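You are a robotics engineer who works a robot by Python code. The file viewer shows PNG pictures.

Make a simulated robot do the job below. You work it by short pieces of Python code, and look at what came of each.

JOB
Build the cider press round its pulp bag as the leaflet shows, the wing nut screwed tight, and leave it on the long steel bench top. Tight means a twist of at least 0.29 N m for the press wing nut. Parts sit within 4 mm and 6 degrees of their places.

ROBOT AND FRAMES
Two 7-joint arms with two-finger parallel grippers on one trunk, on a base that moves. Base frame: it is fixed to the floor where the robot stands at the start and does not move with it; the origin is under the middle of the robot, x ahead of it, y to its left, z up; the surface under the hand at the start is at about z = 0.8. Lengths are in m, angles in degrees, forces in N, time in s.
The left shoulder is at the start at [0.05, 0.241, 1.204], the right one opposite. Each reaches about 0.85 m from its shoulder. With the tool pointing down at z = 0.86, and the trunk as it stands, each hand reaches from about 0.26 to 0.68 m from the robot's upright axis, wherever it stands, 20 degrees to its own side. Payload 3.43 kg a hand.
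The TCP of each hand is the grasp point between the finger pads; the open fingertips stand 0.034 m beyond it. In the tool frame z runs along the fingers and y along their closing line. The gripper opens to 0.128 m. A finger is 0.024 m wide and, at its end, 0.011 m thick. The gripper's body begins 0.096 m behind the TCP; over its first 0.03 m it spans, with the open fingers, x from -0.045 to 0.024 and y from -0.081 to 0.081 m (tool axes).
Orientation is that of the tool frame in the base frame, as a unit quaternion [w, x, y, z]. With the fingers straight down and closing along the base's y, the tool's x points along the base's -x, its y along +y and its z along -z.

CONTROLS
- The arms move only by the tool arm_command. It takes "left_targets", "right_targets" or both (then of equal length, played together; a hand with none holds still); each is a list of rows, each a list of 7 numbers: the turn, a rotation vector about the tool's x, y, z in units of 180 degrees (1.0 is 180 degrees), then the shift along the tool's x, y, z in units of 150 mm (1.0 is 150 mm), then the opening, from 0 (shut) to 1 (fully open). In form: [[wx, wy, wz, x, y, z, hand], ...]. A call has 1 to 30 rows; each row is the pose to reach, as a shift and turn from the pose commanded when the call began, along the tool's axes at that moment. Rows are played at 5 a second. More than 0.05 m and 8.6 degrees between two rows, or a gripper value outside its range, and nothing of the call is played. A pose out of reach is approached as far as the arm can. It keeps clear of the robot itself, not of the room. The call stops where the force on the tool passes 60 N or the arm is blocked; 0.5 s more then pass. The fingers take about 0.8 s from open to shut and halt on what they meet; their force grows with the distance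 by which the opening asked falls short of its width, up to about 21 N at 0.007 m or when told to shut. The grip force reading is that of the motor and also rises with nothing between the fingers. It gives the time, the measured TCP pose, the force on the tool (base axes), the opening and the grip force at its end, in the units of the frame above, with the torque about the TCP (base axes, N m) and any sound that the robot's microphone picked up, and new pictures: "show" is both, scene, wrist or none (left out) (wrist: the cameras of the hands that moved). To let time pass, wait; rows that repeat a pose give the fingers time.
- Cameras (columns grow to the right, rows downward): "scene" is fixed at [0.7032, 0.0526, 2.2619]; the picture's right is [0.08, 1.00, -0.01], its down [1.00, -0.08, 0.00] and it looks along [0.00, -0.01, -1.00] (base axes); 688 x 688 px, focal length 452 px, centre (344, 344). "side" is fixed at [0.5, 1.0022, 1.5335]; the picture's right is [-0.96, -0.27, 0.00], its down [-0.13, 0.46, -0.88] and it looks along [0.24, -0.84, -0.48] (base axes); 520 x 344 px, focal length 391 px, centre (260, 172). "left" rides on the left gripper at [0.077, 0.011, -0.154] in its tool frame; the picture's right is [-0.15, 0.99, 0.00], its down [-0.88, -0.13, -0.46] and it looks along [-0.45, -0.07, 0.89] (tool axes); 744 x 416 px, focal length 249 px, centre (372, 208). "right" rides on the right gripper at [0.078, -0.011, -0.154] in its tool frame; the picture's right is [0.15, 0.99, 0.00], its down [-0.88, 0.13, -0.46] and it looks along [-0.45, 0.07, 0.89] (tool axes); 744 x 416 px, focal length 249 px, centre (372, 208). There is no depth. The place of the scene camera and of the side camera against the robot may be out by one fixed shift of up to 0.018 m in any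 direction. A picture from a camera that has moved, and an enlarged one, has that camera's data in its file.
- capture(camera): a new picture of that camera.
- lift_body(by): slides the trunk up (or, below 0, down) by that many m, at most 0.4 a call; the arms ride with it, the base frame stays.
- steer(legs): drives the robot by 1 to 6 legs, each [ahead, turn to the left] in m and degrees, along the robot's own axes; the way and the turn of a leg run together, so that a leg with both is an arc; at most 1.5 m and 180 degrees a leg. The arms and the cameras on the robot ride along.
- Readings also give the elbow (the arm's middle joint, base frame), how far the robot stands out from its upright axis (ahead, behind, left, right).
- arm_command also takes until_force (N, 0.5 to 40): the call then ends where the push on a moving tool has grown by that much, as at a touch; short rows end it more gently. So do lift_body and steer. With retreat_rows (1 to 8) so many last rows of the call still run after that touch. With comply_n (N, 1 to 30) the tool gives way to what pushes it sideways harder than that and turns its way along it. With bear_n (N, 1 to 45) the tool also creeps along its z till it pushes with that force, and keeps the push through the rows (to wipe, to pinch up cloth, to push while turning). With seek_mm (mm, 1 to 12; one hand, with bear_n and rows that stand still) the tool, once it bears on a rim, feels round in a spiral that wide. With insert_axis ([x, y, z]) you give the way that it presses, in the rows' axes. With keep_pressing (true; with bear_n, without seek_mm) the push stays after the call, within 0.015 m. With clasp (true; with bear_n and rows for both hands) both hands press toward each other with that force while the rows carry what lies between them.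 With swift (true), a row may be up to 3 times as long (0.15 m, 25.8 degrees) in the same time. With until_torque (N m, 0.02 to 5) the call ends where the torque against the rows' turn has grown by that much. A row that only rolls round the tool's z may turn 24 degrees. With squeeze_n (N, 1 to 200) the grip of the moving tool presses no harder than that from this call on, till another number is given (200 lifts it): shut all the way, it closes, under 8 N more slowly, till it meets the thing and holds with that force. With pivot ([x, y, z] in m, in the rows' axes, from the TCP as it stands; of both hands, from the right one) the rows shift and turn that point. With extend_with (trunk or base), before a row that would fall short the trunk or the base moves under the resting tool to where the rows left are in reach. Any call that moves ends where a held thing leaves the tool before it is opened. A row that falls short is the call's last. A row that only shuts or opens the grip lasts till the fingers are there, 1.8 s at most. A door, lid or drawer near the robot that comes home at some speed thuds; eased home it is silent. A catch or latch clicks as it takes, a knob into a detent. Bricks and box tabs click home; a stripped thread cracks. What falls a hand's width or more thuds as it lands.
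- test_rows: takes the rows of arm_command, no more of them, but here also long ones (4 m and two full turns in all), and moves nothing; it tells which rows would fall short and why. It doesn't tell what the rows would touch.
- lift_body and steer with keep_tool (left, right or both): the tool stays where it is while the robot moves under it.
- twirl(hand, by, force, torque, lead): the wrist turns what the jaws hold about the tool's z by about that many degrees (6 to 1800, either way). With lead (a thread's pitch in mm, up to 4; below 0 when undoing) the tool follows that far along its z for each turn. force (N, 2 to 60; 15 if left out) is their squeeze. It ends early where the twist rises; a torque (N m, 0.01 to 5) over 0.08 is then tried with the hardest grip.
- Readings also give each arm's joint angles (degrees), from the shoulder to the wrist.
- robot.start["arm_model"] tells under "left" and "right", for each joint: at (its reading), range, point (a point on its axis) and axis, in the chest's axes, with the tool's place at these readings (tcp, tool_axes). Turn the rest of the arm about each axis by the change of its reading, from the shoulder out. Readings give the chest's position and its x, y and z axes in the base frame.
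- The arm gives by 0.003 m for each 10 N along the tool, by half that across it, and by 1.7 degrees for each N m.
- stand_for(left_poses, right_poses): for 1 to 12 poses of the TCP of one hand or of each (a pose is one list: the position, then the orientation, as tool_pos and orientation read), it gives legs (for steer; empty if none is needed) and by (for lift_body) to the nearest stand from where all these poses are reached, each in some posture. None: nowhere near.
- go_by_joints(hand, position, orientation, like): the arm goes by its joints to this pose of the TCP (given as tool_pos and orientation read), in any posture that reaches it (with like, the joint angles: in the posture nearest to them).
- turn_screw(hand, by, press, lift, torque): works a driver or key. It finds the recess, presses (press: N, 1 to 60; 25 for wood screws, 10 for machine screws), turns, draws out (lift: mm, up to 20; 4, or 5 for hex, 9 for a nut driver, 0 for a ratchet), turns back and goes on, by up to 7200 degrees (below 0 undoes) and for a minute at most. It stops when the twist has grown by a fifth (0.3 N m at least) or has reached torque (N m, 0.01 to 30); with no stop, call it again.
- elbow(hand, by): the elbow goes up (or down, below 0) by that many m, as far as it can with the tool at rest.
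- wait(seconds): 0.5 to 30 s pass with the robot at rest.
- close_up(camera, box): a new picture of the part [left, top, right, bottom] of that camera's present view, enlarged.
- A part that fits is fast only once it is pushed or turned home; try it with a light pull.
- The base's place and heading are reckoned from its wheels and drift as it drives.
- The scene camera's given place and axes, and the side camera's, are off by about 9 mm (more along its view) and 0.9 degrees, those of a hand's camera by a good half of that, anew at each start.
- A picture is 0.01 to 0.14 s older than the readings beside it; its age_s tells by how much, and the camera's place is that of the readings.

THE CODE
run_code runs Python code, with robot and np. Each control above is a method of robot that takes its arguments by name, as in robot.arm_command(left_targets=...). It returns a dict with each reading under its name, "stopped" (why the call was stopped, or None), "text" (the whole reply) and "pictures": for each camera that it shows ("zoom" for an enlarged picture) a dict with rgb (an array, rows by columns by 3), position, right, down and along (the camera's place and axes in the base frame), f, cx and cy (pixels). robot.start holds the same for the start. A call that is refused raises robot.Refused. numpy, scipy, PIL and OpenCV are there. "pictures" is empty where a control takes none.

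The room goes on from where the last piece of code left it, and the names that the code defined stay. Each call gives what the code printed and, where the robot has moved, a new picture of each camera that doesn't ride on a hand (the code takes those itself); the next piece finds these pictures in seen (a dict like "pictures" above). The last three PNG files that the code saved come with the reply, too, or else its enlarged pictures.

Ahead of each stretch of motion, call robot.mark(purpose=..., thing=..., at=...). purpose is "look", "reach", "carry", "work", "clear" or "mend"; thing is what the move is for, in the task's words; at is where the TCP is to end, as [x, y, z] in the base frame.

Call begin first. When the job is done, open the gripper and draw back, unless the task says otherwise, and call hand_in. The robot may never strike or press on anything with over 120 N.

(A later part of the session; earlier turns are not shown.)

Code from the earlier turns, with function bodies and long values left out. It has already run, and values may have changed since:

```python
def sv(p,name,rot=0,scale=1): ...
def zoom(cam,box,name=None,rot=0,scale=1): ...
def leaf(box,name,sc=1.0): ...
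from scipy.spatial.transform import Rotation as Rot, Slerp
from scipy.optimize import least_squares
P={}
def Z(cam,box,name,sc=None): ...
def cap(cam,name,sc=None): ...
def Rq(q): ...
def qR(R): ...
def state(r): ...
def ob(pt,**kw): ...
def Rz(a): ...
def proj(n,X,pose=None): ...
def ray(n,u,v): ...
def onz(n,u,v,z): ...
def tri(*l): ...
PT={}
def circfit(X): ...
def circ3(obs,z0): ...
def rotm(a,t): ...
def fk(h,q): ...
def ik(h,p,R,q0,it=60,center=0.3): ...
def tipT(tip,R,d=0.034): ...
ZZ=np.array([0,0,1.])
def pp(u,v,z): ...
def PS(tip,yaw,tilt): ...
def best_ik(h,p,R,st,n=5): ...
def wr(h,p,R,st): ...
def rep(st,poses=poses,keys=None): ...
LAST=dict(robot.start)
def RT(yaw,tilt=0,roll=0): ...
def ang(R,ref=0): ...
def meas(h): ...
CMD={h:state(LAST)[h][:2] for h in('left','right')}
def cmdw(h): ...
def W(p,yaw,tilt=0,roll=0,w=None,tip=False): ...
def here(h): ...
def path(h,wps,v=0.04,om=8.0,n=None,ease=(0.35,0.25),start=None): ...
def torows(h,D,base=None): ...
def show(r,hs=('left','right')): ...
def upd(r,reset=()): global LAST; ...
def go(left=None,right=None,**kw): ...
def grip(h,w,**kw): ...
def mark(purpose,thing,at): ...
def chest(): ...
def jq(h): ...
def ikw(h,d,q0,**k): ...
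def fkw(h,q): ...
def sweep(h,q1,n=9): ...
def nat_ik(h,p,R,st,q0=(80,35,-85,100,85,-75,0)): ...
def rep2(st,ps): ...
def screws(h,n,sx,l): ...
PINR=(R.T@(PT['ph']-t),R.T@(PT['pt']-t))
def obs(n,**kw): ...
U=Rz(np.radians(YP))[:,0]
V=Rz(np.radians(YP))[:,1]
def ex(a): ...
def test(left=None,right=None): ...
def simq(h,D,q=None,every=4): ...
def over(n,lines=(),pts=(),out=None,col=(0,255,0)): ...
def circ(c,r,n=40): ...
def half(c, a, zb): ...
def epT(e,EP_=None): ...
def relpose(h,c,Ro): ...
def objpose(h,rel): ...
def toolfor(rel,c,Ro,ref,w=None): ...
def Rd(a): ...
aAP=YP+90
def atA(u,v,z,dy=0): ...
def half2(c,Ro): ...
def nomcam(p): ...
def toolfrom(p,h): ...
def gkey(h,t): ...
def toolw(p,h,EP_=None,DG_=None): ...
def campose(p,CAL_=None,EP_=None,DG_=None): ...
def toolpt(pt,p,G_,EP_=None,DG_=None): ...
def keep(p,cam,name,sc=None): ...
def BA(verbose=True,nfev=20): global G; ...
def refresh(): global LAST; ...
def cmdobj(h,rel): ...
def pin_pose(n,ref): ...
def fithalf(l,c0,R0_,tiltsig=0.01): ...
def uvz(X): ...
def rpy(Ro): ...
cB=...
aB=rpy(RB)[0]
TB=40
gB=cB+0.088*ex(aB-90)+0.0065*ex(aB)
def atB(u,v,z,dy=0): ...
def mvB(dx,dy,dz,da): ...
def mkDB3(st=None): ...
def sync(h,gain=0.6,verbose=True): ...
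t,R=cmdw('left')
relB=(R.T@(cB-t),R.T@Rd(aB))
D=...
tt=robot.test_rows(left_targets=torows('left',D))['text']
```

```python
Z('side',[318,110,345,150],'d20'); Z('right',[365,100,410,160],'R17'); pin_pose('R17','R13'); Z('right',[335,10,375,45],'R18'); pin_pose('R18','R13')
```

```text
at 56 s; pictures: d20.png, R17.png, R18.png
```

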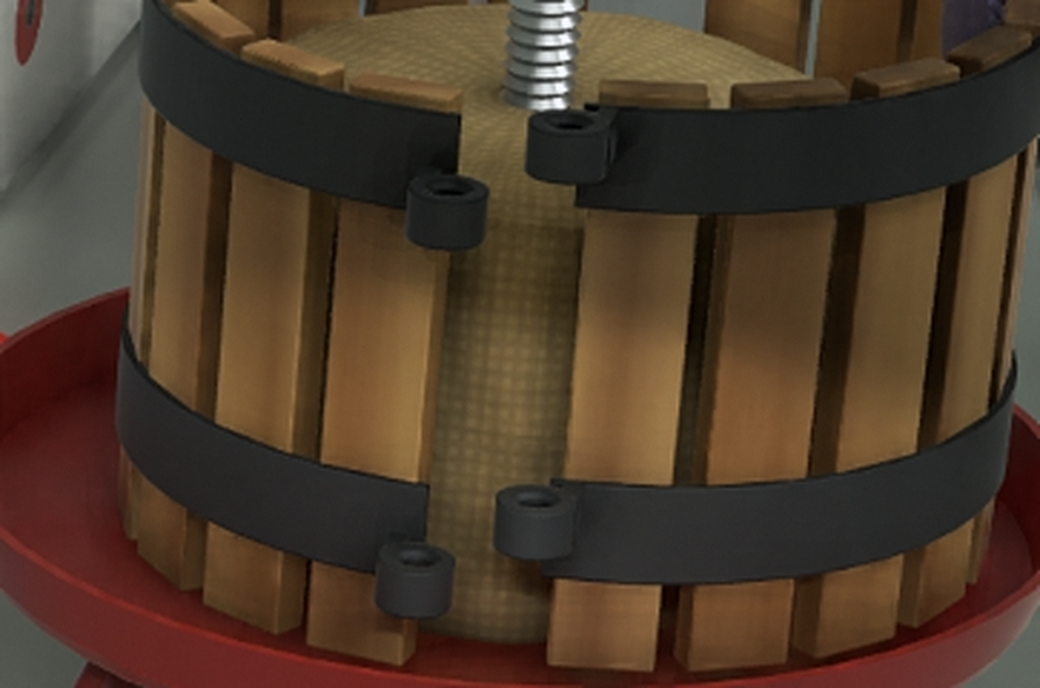

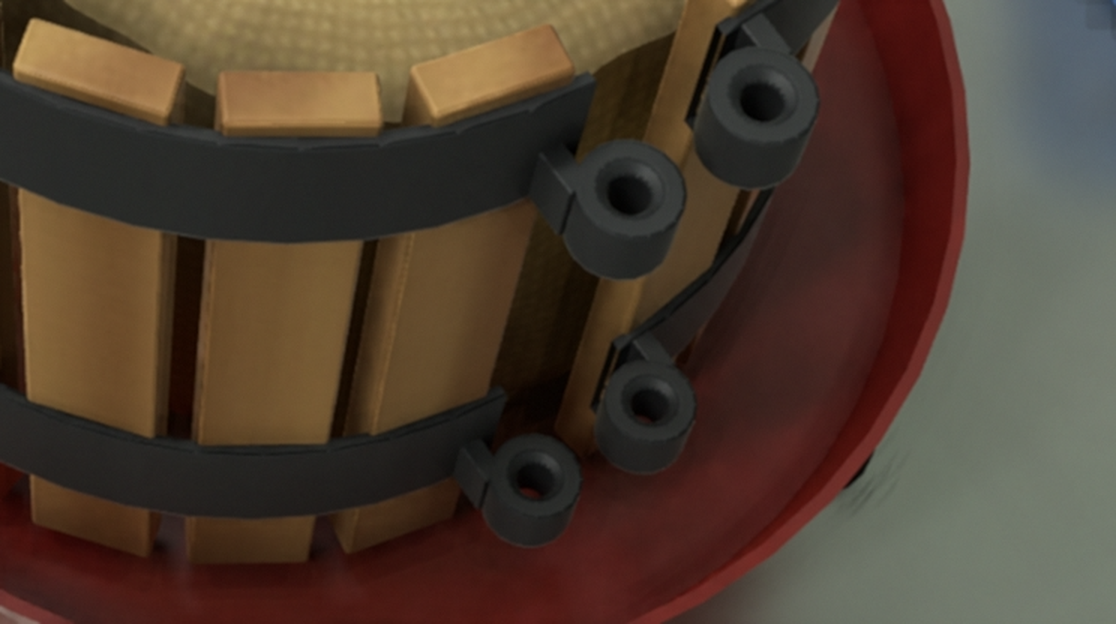

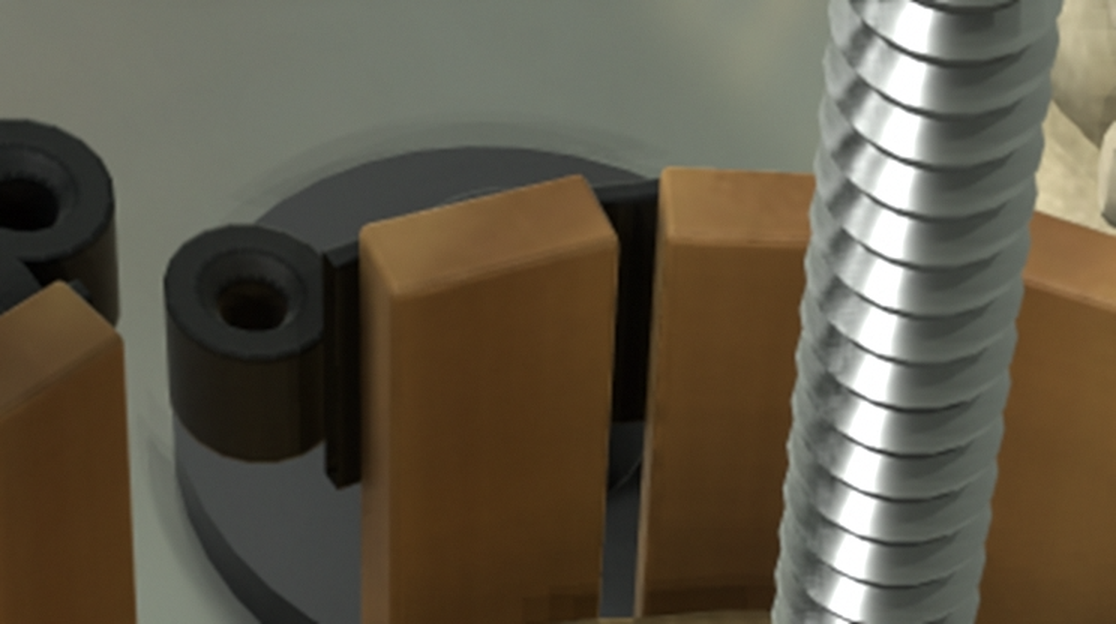

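```python
AL1=tri(('s17',785,517),('d20',448,188),('R18',247,292)); AL0=tri(('s17',888,524),('d20',417,554))
AH1=tri(('s17',91,518),('R17',763,98),('d19',577,129)); AH0=tri(('R17',648,402),('s17',241,521))
BH1=tri(('s17',764,433),('d20',569,123),('R18',16,189)); BH0=tri(('s17',872,444),('d20',536,497))
BL1=tri(('s17',104,440),('R17',629,192)); BL0=tri(('R17',535,478),('s17',255,449))
for k in 'AL1 AL0 AH1 AH0 BH1 BH0 BL1 BL0'.split(): print(k,uvz(globals()[k]))
# lug thickness: front rim top and bottom in the side view
for (u,v),Lg in [((447,203),AL1),((445,250),AL1),((568,138),BH1),((566,184),BH1)]:
    t,d=ray('d20',u,v); y=Lg[1]+0.0093; print(t+d*(y-t[1])/d[1])
cA2,RA2=fithalf([('s17','L1',785,517),('d20','L1',448,188),('R18','L1',247,292),('s17','L0',888,524),('d20','L0',417,554),('s17','H1',91,518),('R17','H1',763,98),('R17','H0',648,402)],pp(0,0,0.869),Rd(aAP))
cB2,RB2=fithalf([('s17','H1',764,433),('d20','H1',569,123),('R18','H1',16,189),('s17','H0',872,444),('d20','H0',536,497),('s17','L1',104,440),('R17','L1',629,192),('R17','L0',535,478)],*cmdobj('left',relB))
print(uvz(cA2),rpy(RA2),uvz(cB2),rpy(RB2))
```

```text
AL1 [0.     0.1066 0.9935]
AL0 [-0.0001  0.1067  0.9039]
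AH1 [ 0.0013 -0.106   1.0047]
AH0 [ 0.0002 -0.1059  0.9162]
BH1 [-0.0254  0.1072  1.0124]
BH0 [-0.0262  0.1079  0.9226]
BL1 [-0.0236 -0.106   0.9989]
BL0 [-0.0242 -0.1052  0.9087]
[ 0.6271 -0.4243  0.9931]
[ 0.6266 -0.4243  0.982 ]
[ 0.6018 -0.4216  1.0118]
[ 0.6013 -0.4216  1.0012]
res [-0.5  1.1  0.3 -3.5  0.3  1.5 -0.7 -0.2  0.1  0.5  1.8  1.3 -1.7 -0.8 -0.1 -0.9]
res [-2.   1.5 -0.2 -5.1  0.3  4.8 -1.2  0.4 -0.9 -2.6  2.4  1.7 -1.8 -3.1 -3.6 -4.2]
[0.0004 0.0003 0.8709] [85.652   0.0075  0.137 ] [-0.0252  0.0023  0.877 ] [-94.0731   0.743   -0.4395]
at 56 s; pictures: none, as the robot has not moved
```

```python
LUG={'H1':(-0.1063,0,0.1355),'H0':(-0.1063,0,0.0458),'L1':(0.1063,0,0.1235),'L0':(0.1063,0,0.0338)}
def kab(Xm,X):
    Xm=np.array(Xm);X=np.array(X); R,_=Rot.align_vectors(X-X.mean(0),Xm-Xm.mean(0)); R=R.as_matrix(); return X.mean(0)-R@Xm.mean(0),R
Lm=[LUG[k] for k in('H1','H0','L1','L0')]
cA2,RA2=kab(Lm,[AH1,AH0,AL1,AL0]); cB2,RB2=kab(Lm,[BH1,BH0,BL1,BL0]); print(uvz(cA2),rpy(RA2),uvz(cB2),rpy(RB2))
t,R=cmdw('left'); relB=(R.T@(cB2-t),R.T@RB2)
aBP=rpy(RA2)[0]-180; uA,vA,_=uvz(cA2); uA=0.0003
def atB(u,v,z,dy=0): return toolfor(relB,pp(uA+u,vA+v,z),Rd(aBP+dy)@rotm([1,0,0],np.radians(-0.2)),-90,w=0)
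D=path('left',[atB(-0.0235,0,0.8725),atB(-0.0235,0,0.865)],v=0.003)
r=go(left=D,until_force=1.8); refresh()
Z('side',[318,110,345,150],'d21'); Z('right',[365,100,410,160],'R19'); pin_pose('R19','R13'); Z('scene',[90,310,205,365],'s18')
```

```text
[-0.0002  0.0004  0.8699] [85.5229 -0.0628  0.3936] [-0.0255  0.0016  0.876 ] [-94.1285   0.455   -0.4581]
t 57.6 stopped stopped in row 5 (left hand): the force on the tool changed by as much as was asked; the commanded pose now lies on the row's line, as far along as the tool got
  left tcp [ 0.5108 -0.5159  1.0271] ang [-94.3  40.3  -0.8] F [0.4, 0.4, -3.7] T [0.11, 0.1, 0.03] w 0.0132 gf 20.9 q [93.2, 35.6, -93.4, 123.4, 71.8, -51.2, 31.9]
   ["left joints allow a turn about the tool's z of: [350.0, -180.0]", 'stops so far: 1', "stopped in row 5 (left hand): the force on the tool changed by as much as was asked; the commanded pose now lies on the row's line, as far along as the tool got"]
at 58 s; pictures: scene, side, d21.png, R19.png, s18.png
```

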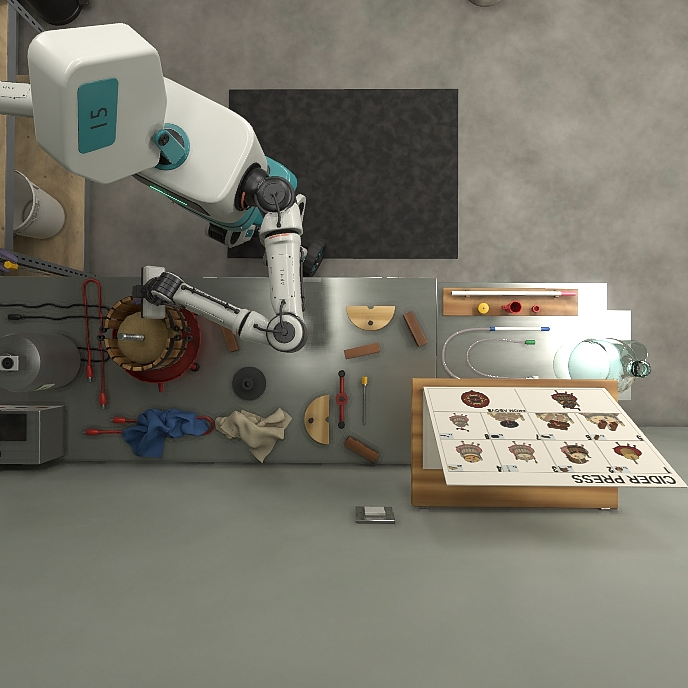

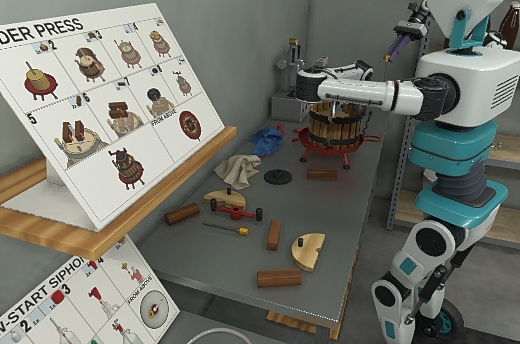

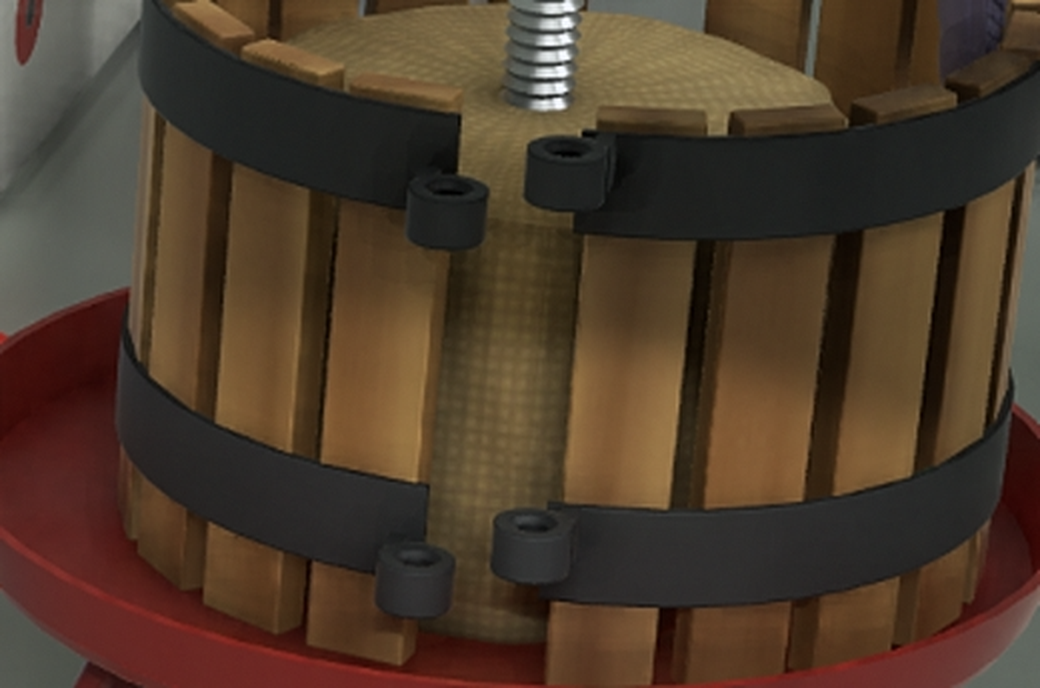

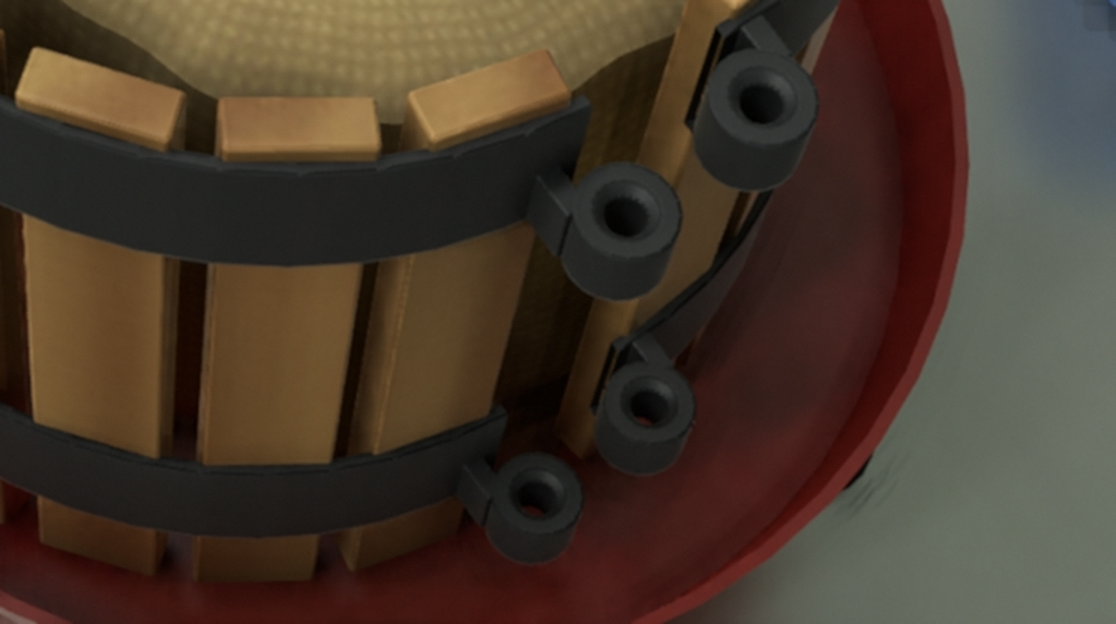

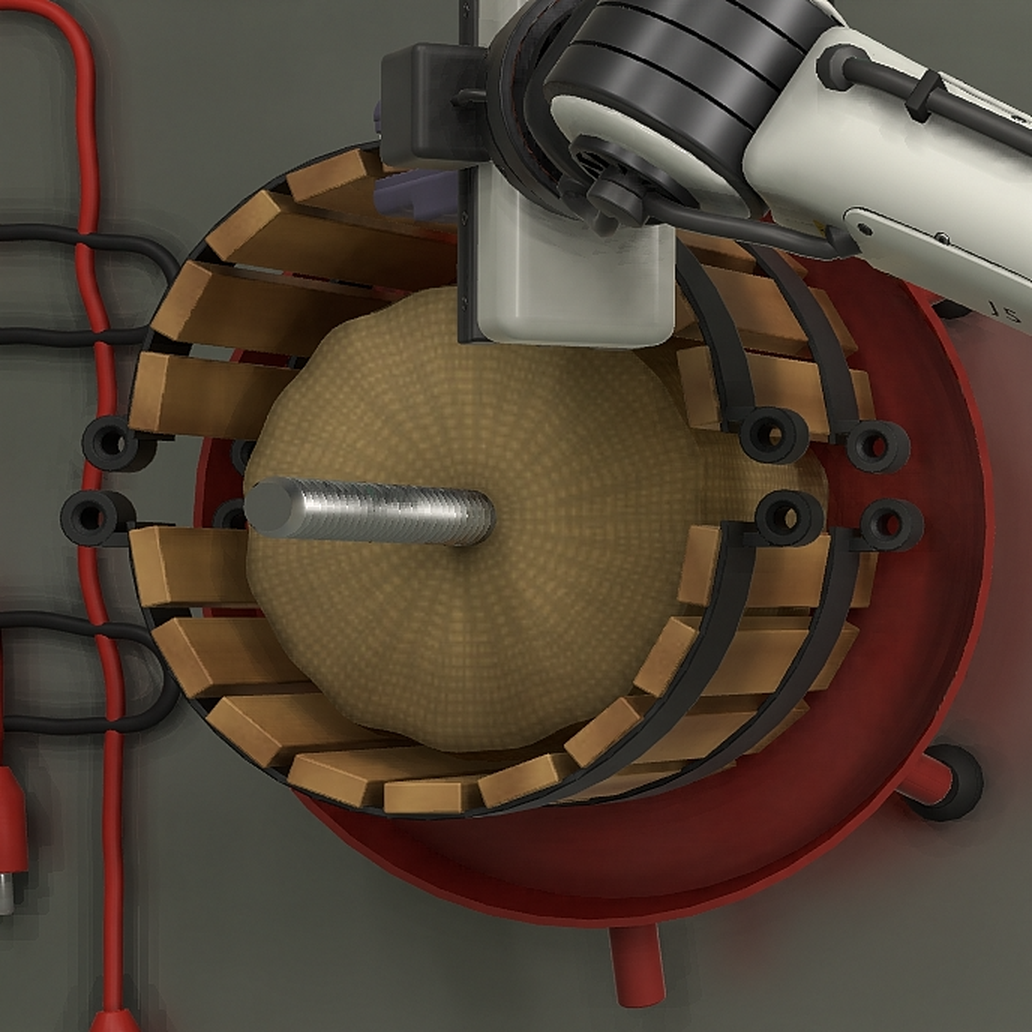

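```python
P['R19']['cx']-=1; P['R19']['cy']+=2
BH1=tri(('s18',770,435),('d21',566,148)); BH0=tri(('s18',876,447),('d21',533,521))
BL1=tri(('s18',111,443),('R19',625,215)); BL0=tri(('R19',537,496),('s18',259,452))
for k in 'AL1 AL0 AH1 AH0 BH1 BH0 BL1 BL0'.split(): print(k,uvz(globals()[k]))
cB2,RB2=kab(Lm,[BH1,BH0,BL1,BL0]); print(uvz(cB2),rpy(RB2))
print(uvz(onz('s18',111,443,0.9935)),uvz(onz('R19',625,215,0.9935)))
```

```text
AL1 [0.     0.1066 0.9935]
AL0 [-0.0001  0.1067  0.9039]
AH1 [ 0.0013 -0.106   1.0047]
AH0 [ 0.0002 -0.1059  0.9162]
BH1 [-0.0253  0.1063  1.0058]
BH0 [-0.0256  0.1068  0.9161]
BL1 [-0.023  -0.1065  0.9937]
BL0 [-0.0234 -0.1064  0.9037]
[-0.0247  0.0002  0.8702] [-94.0388   0.0847  -0.2241]
[-0.023  -0.1067  0.9935] [-0.023  -0.1064  0.9935]
at 58 s; pictures: none, as the robot has not moved
```

```python
t,R=cmdw('left'); relB=(R.T@(cB2-t),R.T@RB2)
zb=cB2[2]
def atB(u,v,z,dy=0): return toolfor(relB,pp(uA+u,vA+v,z),Rd(aBP+dy)@rotm([1,0,0],np.radians(-0.2)),-90,w=0)
mark('carry','basket half',atB(0,0,zb))
D=path('left',[atB(-0.0002,-0.0001,zb)],v=0.005)
r=go(left=D,until_force=3.5); refresh()
Z('side',[318,110,345,150],'d22'); Z('right',[365,100,410,160],'R20'); pin_pose('R20','R13'); Z('scene',[90,310,205,365],'s19')
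```

```text
t 59.4 stopped None
  left tcp [ 0.5351 -0.5179  1.0278] ang [-95.   40.5  -0.3] F [-0.5, -0.5, -4.0] T [0.14, 0.15, 0.03] w 0.0132 gf 21.2 q [92.8, 37.7, -93.2, 119.9, 75.9, -49.5, 24.3]
   ["left joints allow a turn about the tool's z of: [200.0, -150.0]", 'stops so far: 1']
at 59 s; pictures: scene, side, d22.png, R20.png, s19.png
```

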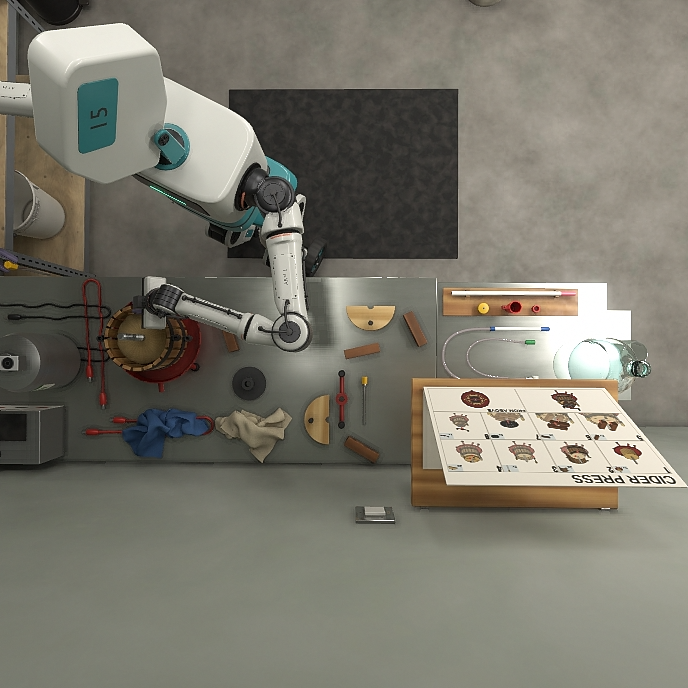

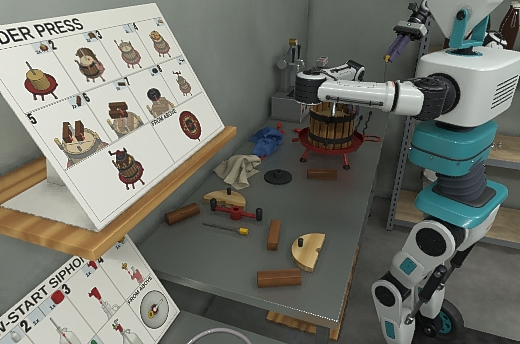

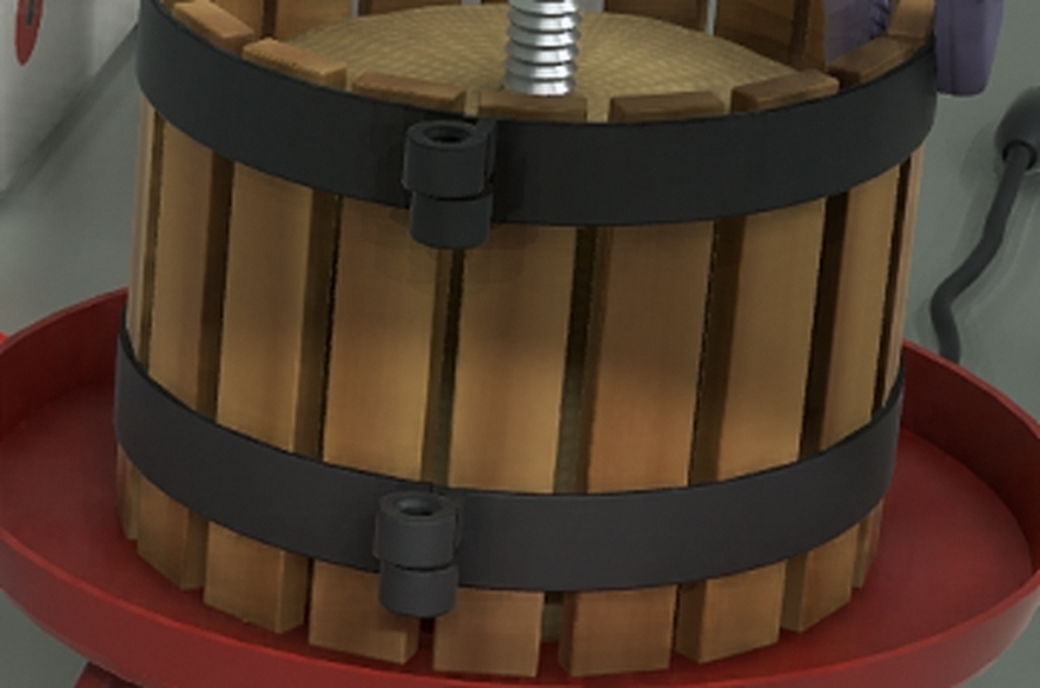

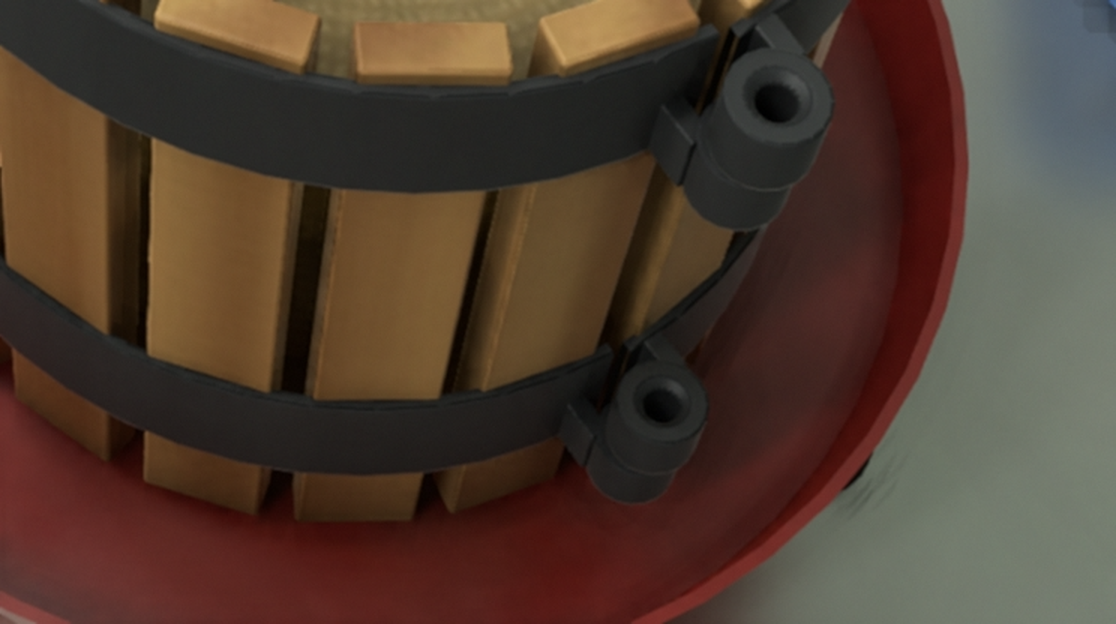

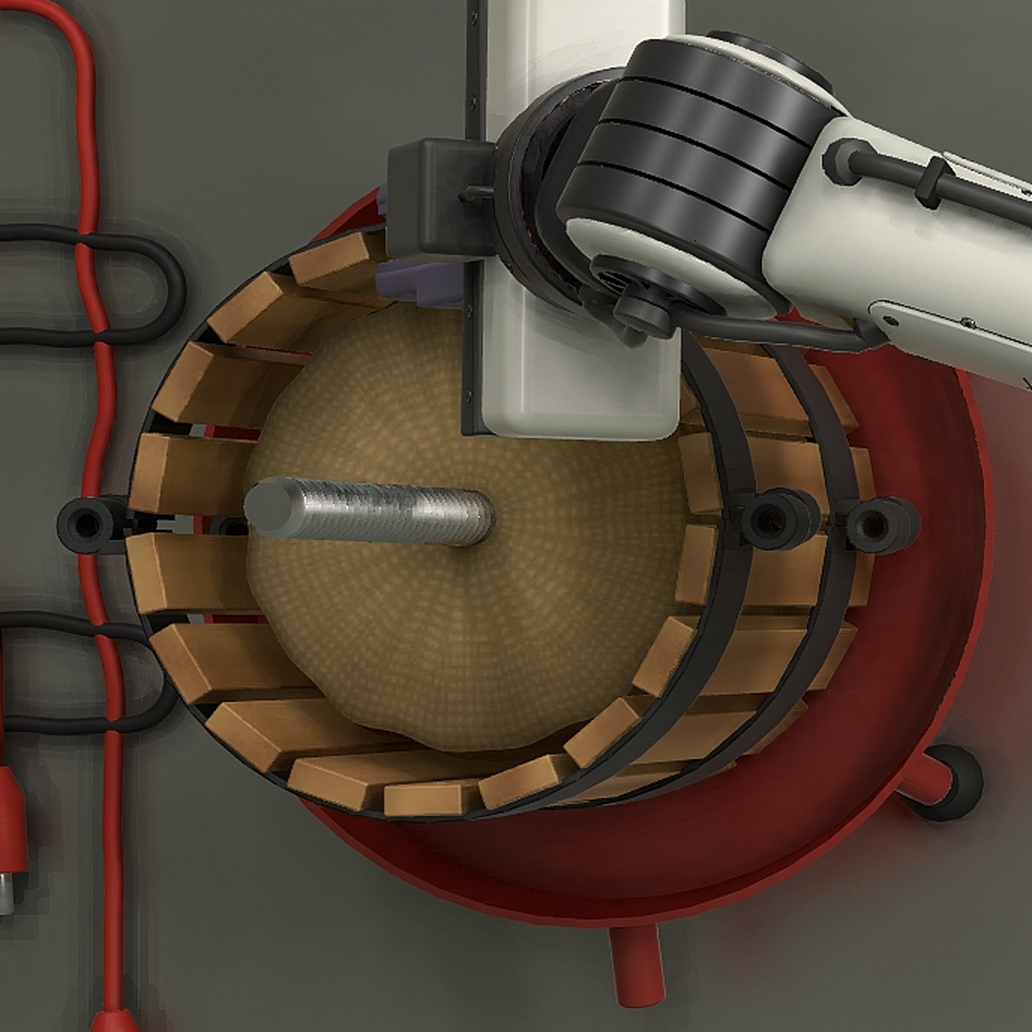

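```python
def stave(k):
    e=ex(-10-20*k); t=ex(80-20*k); return [(0.0866+i*0.0042)*e+j*0.0119*t+ZZ*0.139 for i,j in[(1,1),(1,-1),(-1,-1),(-1,1)]]
def fitst(n,quads,c0,Ro,extra=(),tiltsig=0.0005,zsig=0.0003):
    l=list(extra)
    for qd in quads:
        best=None
        for k in range(9):
            X=np.array(stave(k)); uv=proj(n,X@Ro.T+c0); dd=np.linalg.norm(uv.mean(0)-np.mean(qd,0))
            if best is None or dd<best[0]: best=(dd,X,uv)
        for p_ in qd: l.append((n,best[1][np.argmin(np.linalg.norm(best[2]-p_,axis=1))],p_[0],p_[1]))
    def f(x):
        R_=Rot.from_rotvec(x[3:]).as_matrix()@Ro; r=[]
        for n_,k,u,v in l: r+=list((proj(n_,c0+x[:3]+R_@np.array(LUG[k] if isinstance(k,str) else k))-[u,v])/1.5)
        return np.r_[r,x[3:5]/tiltsig,x[2]/zsig]
    s=least_squares(f,np.zeros(6)); print('rms',np.sqrt(np.mean(s.fun**2))*1.5); return c0+s.x[:3],Rot.from_rotvec(s.x[3:]).as_matrix()@Ro
P['R20']['cx']-=1; P['R20']['cy']+=2
cA3,RA3=fitst('s19',[[(384,783),(462,783),(461,813),(384,813)],[(684,522),(713,527),(703,603),(676,599)],[(127,536),(154,533),(167,609),(139,614)]],pp(0,0,0.870),Rd(86),extra=[('s19','H1',86,525),('R20','H1',777,100),('R20','H0',661,403)])
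cB3,RB3=fitst('s19',[[(142,433),(169,436),(157,513),(130,509)],[(679,437),(706,433),(718,510),(691,514)]],pp(0,0,0.871),Rd(-94.6),extra=[('s19','H1',770,521),('d22','H1',446,134),('s19','H0',873,526),('d22','H0',417,508)],tiltsig=0.005,zsig=0.002)
print(uvz(cA3),rpy(RA3),uvz(cB3),rpy(RB3))
for n in('R20','d22'): over(n,half2(cA3,RA3)+half2(cB3,RB3))
for a,b in(('H1','L1'),('H0','L0'),('L1','H1'),('L0','H0')): print(a,uvz(cB3+RB3@LUG[b])-uvz(cA3+RA3@LUG[a]))
```

```text
rms 1.2206153173868715
rms 0.9944021799234272
[ 0.001  -0.0013  0.8704] [86.4763  0.0008 -0.0011] [ 0.0011 -0.0008  0.8701] [-94.5419  -0.2812  -0.2986]
H1 [-0.0012  0.001  -0.0118]
H0 [-0.0017  0.0006 -0.0118]
L1 [0.0026 0.0011 0.0112]
L0 [0.0022 0.0007 0.0112]
at 59 s; pictures: R20.png, d22.png
```

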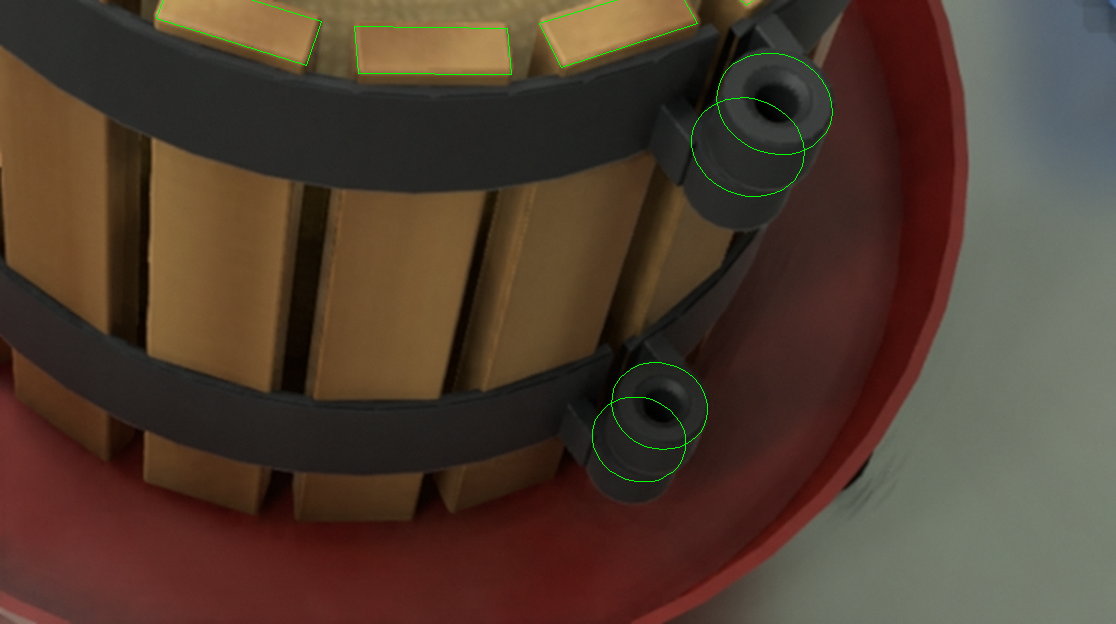

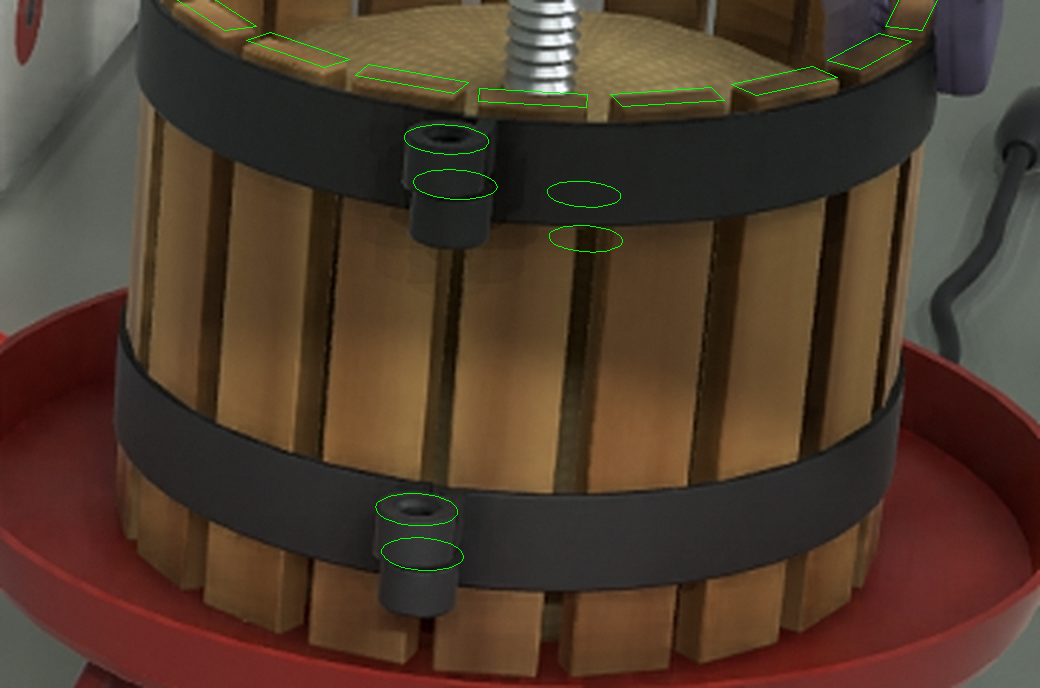

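```python
t,R=cmdw('left'); cB3[2]=0.8712; relB=(R.T@(cB3-t),R.T@RB3)
cT=cA3+0.0001*U+0.0003*V; RTg=Rd(rpy(RA3)[0]-180-0.05)@rotm([1,0,0],np.radians(-0.15))
def atT(z): return toolfor(relB,[cT[0],cT[1],z],RTg,-90,w=0)
a=here('left'); b=atT(0.8702); c=atT(0.867)
D=np.array([a+(b-a)*0.5,b,b,b+(c-b)*0.33,b+(c-b)*0.66,c])
r=go(left=D,until_force=2.5); refresh()
Z('side',[318,110,345,150],'d23'); Z('right',[365,100,410,160],'R21'); pin_pose('R21','R13'); Z('scene',[90,310,205,365],'s20')
```

```text
t 60.6 stopped stopped in row 3 (left hand): the force on the tool changed by as much as was asked; the commanded pose now lies on the row's line, as far along as the tool got
  left tcp [ 0.5345 -0.5195  1.0255] ang [-94.6  40.2  -0. ] F [-0.7, -0.3, -3.1] T [0.03, 0.11, 0.04] w 0.0132 gf 21.3 q [92.8, 37.1, -93.2, 120.0, 74.8, -50.1, 25.9]
   ["left joints allow a turn about the tool's z of: [360.0, -150.0]", 'stops so far: 1', "stopped in row 3 (left hand): the force on the tool changed by as much as was asked; the commanded pose now lies on the row's line, as far along as the tool got"]
at 61 s; pictures: scene, side, d23.png, R21.png, s20.png
```

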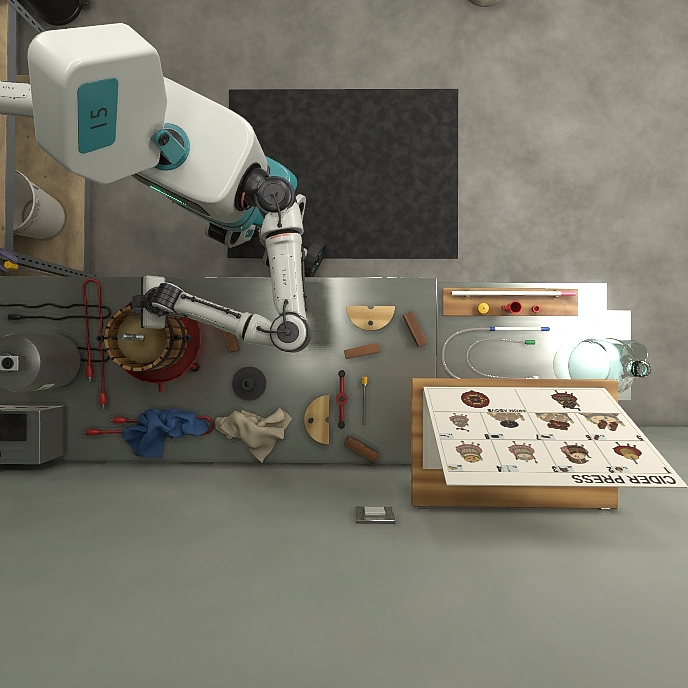

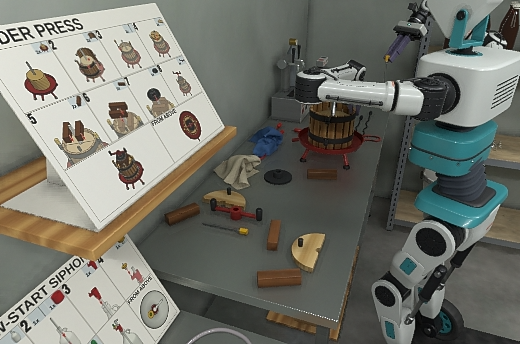

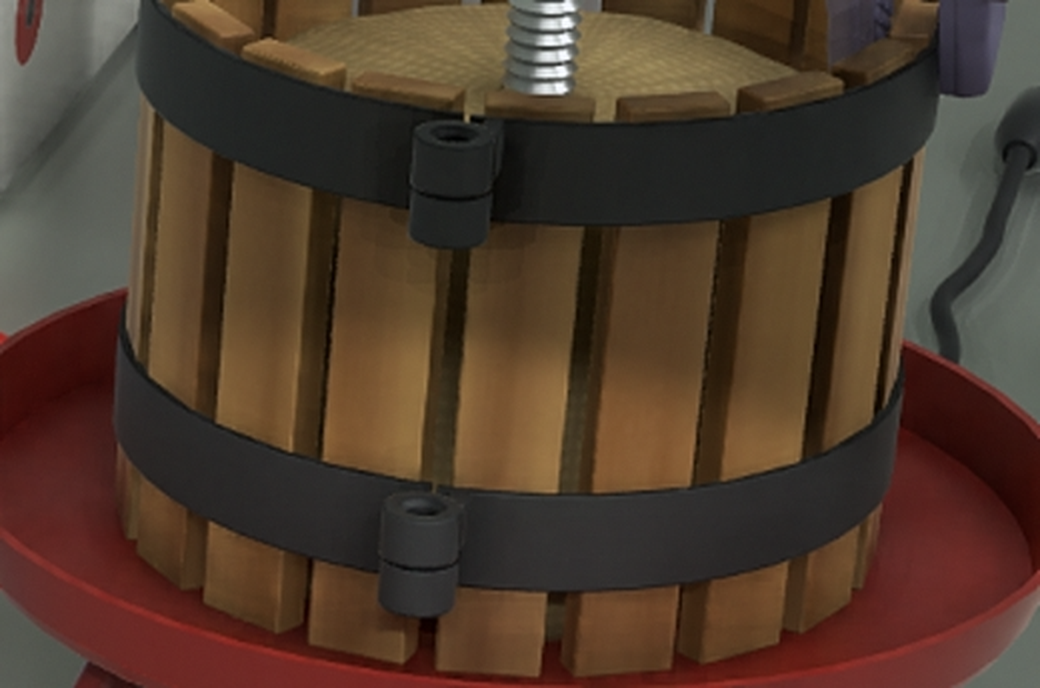

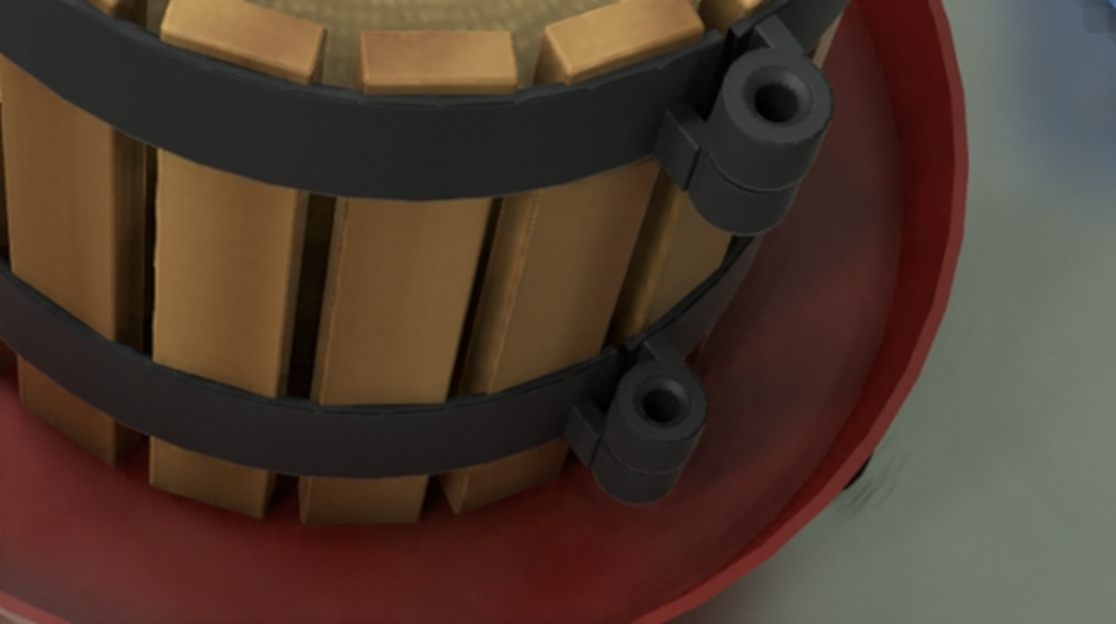

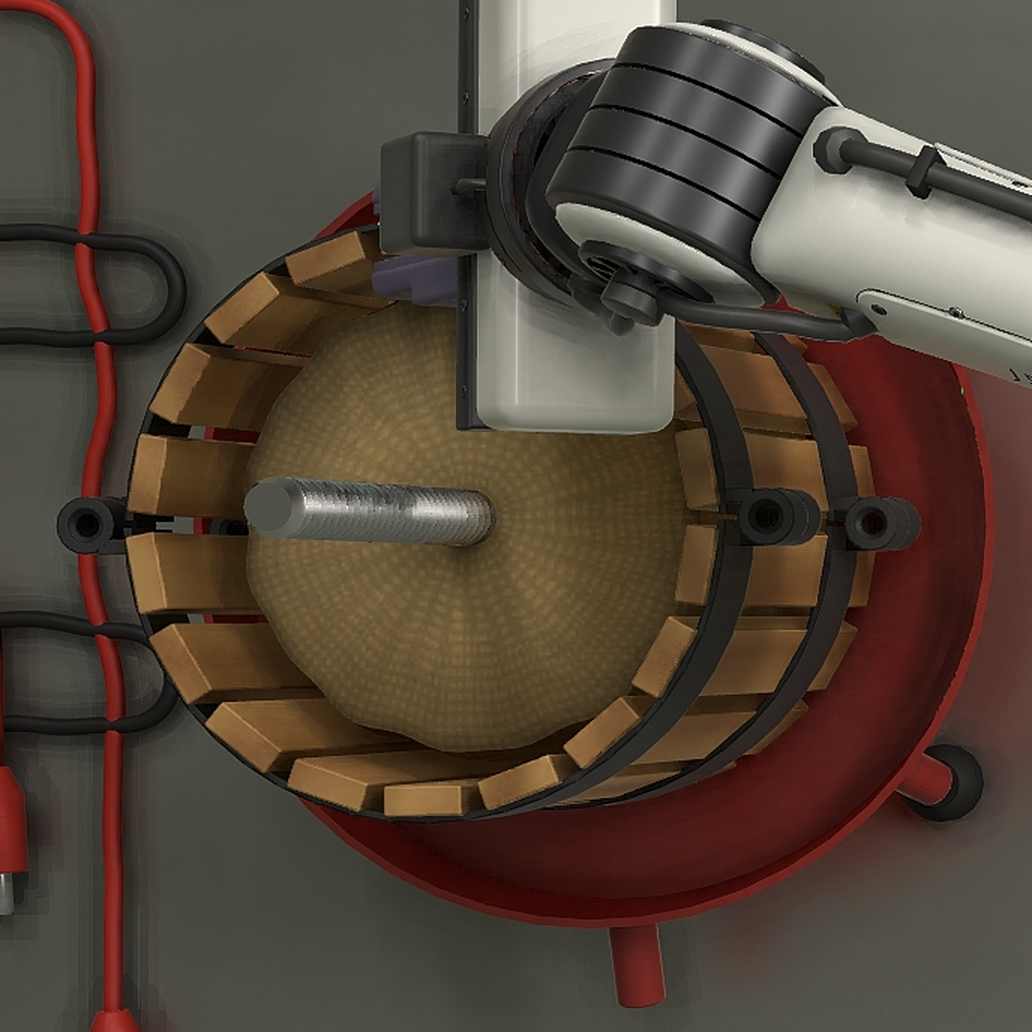

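```python
def pinpose(relp,tip,yaw,ref=None,dirw=(0,0,-1.),w=None,tilt0=None):
    # tool pose that puts the held pin's tip at 'tip' with the pin along dirw
    d=relp[1]-relp[0]; d/=np.linalg.norm(d); t0=np.degrees(np.arctan2(d[0],d[2]))
    R=RT(yaw,t0); Rc,_=Rot.align_vectors([np.array(dirw)/np.linalg.norm(dirw)],[R@d]); R=Rc.as_matrix()@R
    return W(np.array(tip)-R@relp[1],*ang(R,yaw),w=w)
lugR=cA3+RA3@LUG['H1']; print(lugR)
e2=PT['p2t']-PT['p2h']; y2=np.degrees(np.arctan2(e2[1],e2[0])); e2=ex(y2); g2=PT['p2h']+0.018*e2; g2[2]=0.8112; print(y2,PT['p2h'],PT['p2t'])
sync('right',0.7)
h0=here('left'); z0=RT(*h0[3:6])[:,2]
mark('clear','basket half',h0[:3]-0.06*z0)
r=grip('left',0.034); sync('left',0.5)
DL=path('left',[W(h0[:3]-0.06*z0+[0,0,0.005],h0[3],40),W([0.66,-0.30,1.07],-115,18),W([0.745,-0.06,0.99],-160,-22,w=0.04),W(g2+[0,0,0.09]-0.03*e2,y2-180,-43,tip=True),W(g2+[0,0,0.03]-0.012*e2,y2-180,-45,tip=True)])
DR=path('right',[pinpose(PINR,lugR+[-0.03,-0.02,0.03],-131),pinpose(PINR,lugR+[0,0,0.008],-130)],n=len(DL)-4)
DR=np.r_[np.repeat(here('right')[None],4,0),DR]
print(len(DL),len(DR)); tt=robot.test_rows(left_targets=torows('left',DL),right_targets=torows('right',DR))['text']; print(tt)
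q=simq('left',DL)
```

```text
[ 0.6137 -0.6473  1.0059]
-5.287784083879386 [0.7913 0.0868 0.8083] [0.9457 0.0725 0.8017]
sync right [-0.3  0.4 -0. ] [ 0.1  -0.06 -0.02]
t 61.1 stopped None
  left tcp [ 0.5359 -0.5188  1.0285] ang [-94.8  40.5   0.1] F [0.0, 0.9, -0.4] T [-0.01, -0.01, 0.02] w 0.034 gf 0.1 q [92.8, 37.0, -93.2, 120.0, 74.6, -50.1, 25.9]
   ["left joints allow a turn about the tool's z of: [360.0, -150.0]", 'stops so far: 1']
sync left [0.7 1.4 0.6] [-0.16 -0.1  -0.04]
23 23
every row is in reach
0 [ 0.535 -0.512  1.038] [ 91  38 -89 121  76 -54  24] 0.0 [ 0.65 -0.08  1.21]
4 [ 0.586 -0.399  1.075] [ 89  57 -76 122  99 -69  -4] 0.0 [0.63 0.02 1.21]
8 [ 0.675 -0.269  1.066] [ 96  64 -81 108 106 -93 -43] 0.0 [0.61 0.06 1.23]
12 [ 0.726 -0.145  1.025] [101  76 -92 113  88 -98 -75] 0.0 [0.58 0.11 1.22]
16 [ 0.748 -0.014  0.976] [  77  105  -84  128   61  -73 -107] 0.0 [0.45 0.19 1.22]
20 [0.764 0.09  0.896] [  62  117 -104  116   18  -20  -96] 0.0 [0.4  0.21 1.26]
22 [0.773 0.088 0.865] [  60  111 -107  112    0  -20  -77] 0.0 [0.42 0.2  1.25]
at 61 s; pictures: scene, side
```

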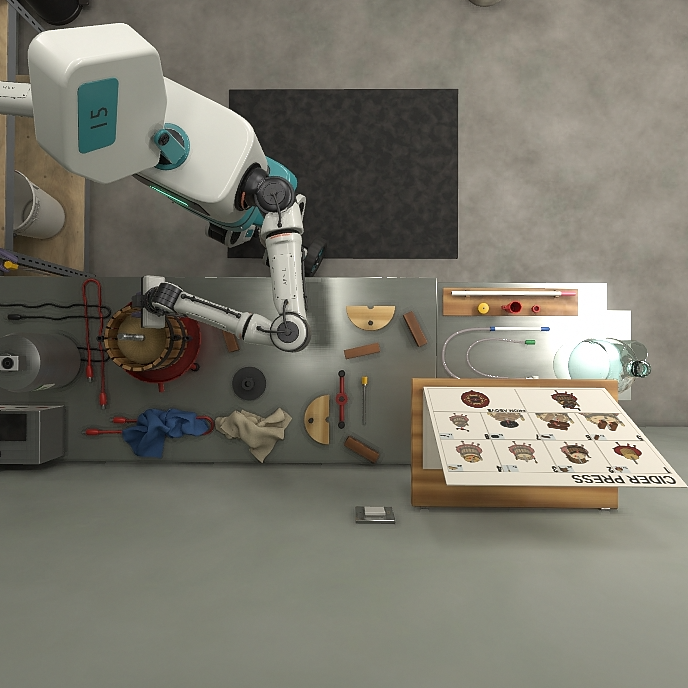

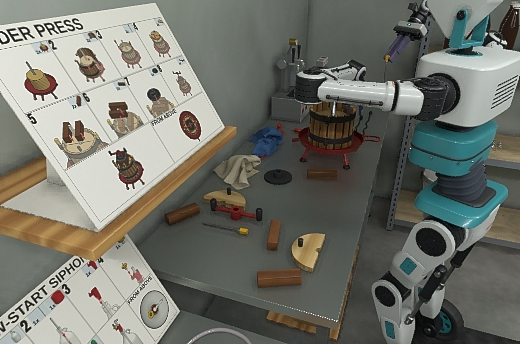

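```python
mark('carry','basket pin',DR[-1])
r=go(left=DL,right=DR); sync('left',0.6); sync('right',0.5)
Z('right',[330,170,410,260],'R22'); Z('scene',[80,310,130,365],'s21'); Z('side',[325,92,352,120],'d24')
```

```text
t 66.2 stopped None
  left tcp [0.7737 0.0884 0.8663] ang [-185.4  -45.1    0.2] F [0.0, -0.7, 0.2] T [-0.03, -0.02, -0.03] w 0.04 gf 0.2 q [103.6, 122.8, -130.7, 111.7, 37.0, -27.4, -133.5]
  right tcp [ 0.5971 -0.6674  1.1749] ang [-130.   -42.6   -0. ] F [-0.4, -0.3, -1.0] T [-0.01, -0.01, 0.0] w 0.0176 gf 20.6 q [98.4, 39.1, -77.4, 74.1, 121.0, -77.8, 136.6]
   ["left joints allow a turn about the tool's z of: [200.0, -340.0]", "right joints allow a turn about the tool's z of: [40.0, -310.0]", 'stops so far: 1']
sync left [-1.5  0.2  2. ] [-0.04  0.02 -0.12]
sync right [-1.   0.1 -0.1] [ 0.07  0.11 -0.06]
at 66 s; pictures: scene, side, R22.png, s21.png, d24.png
```

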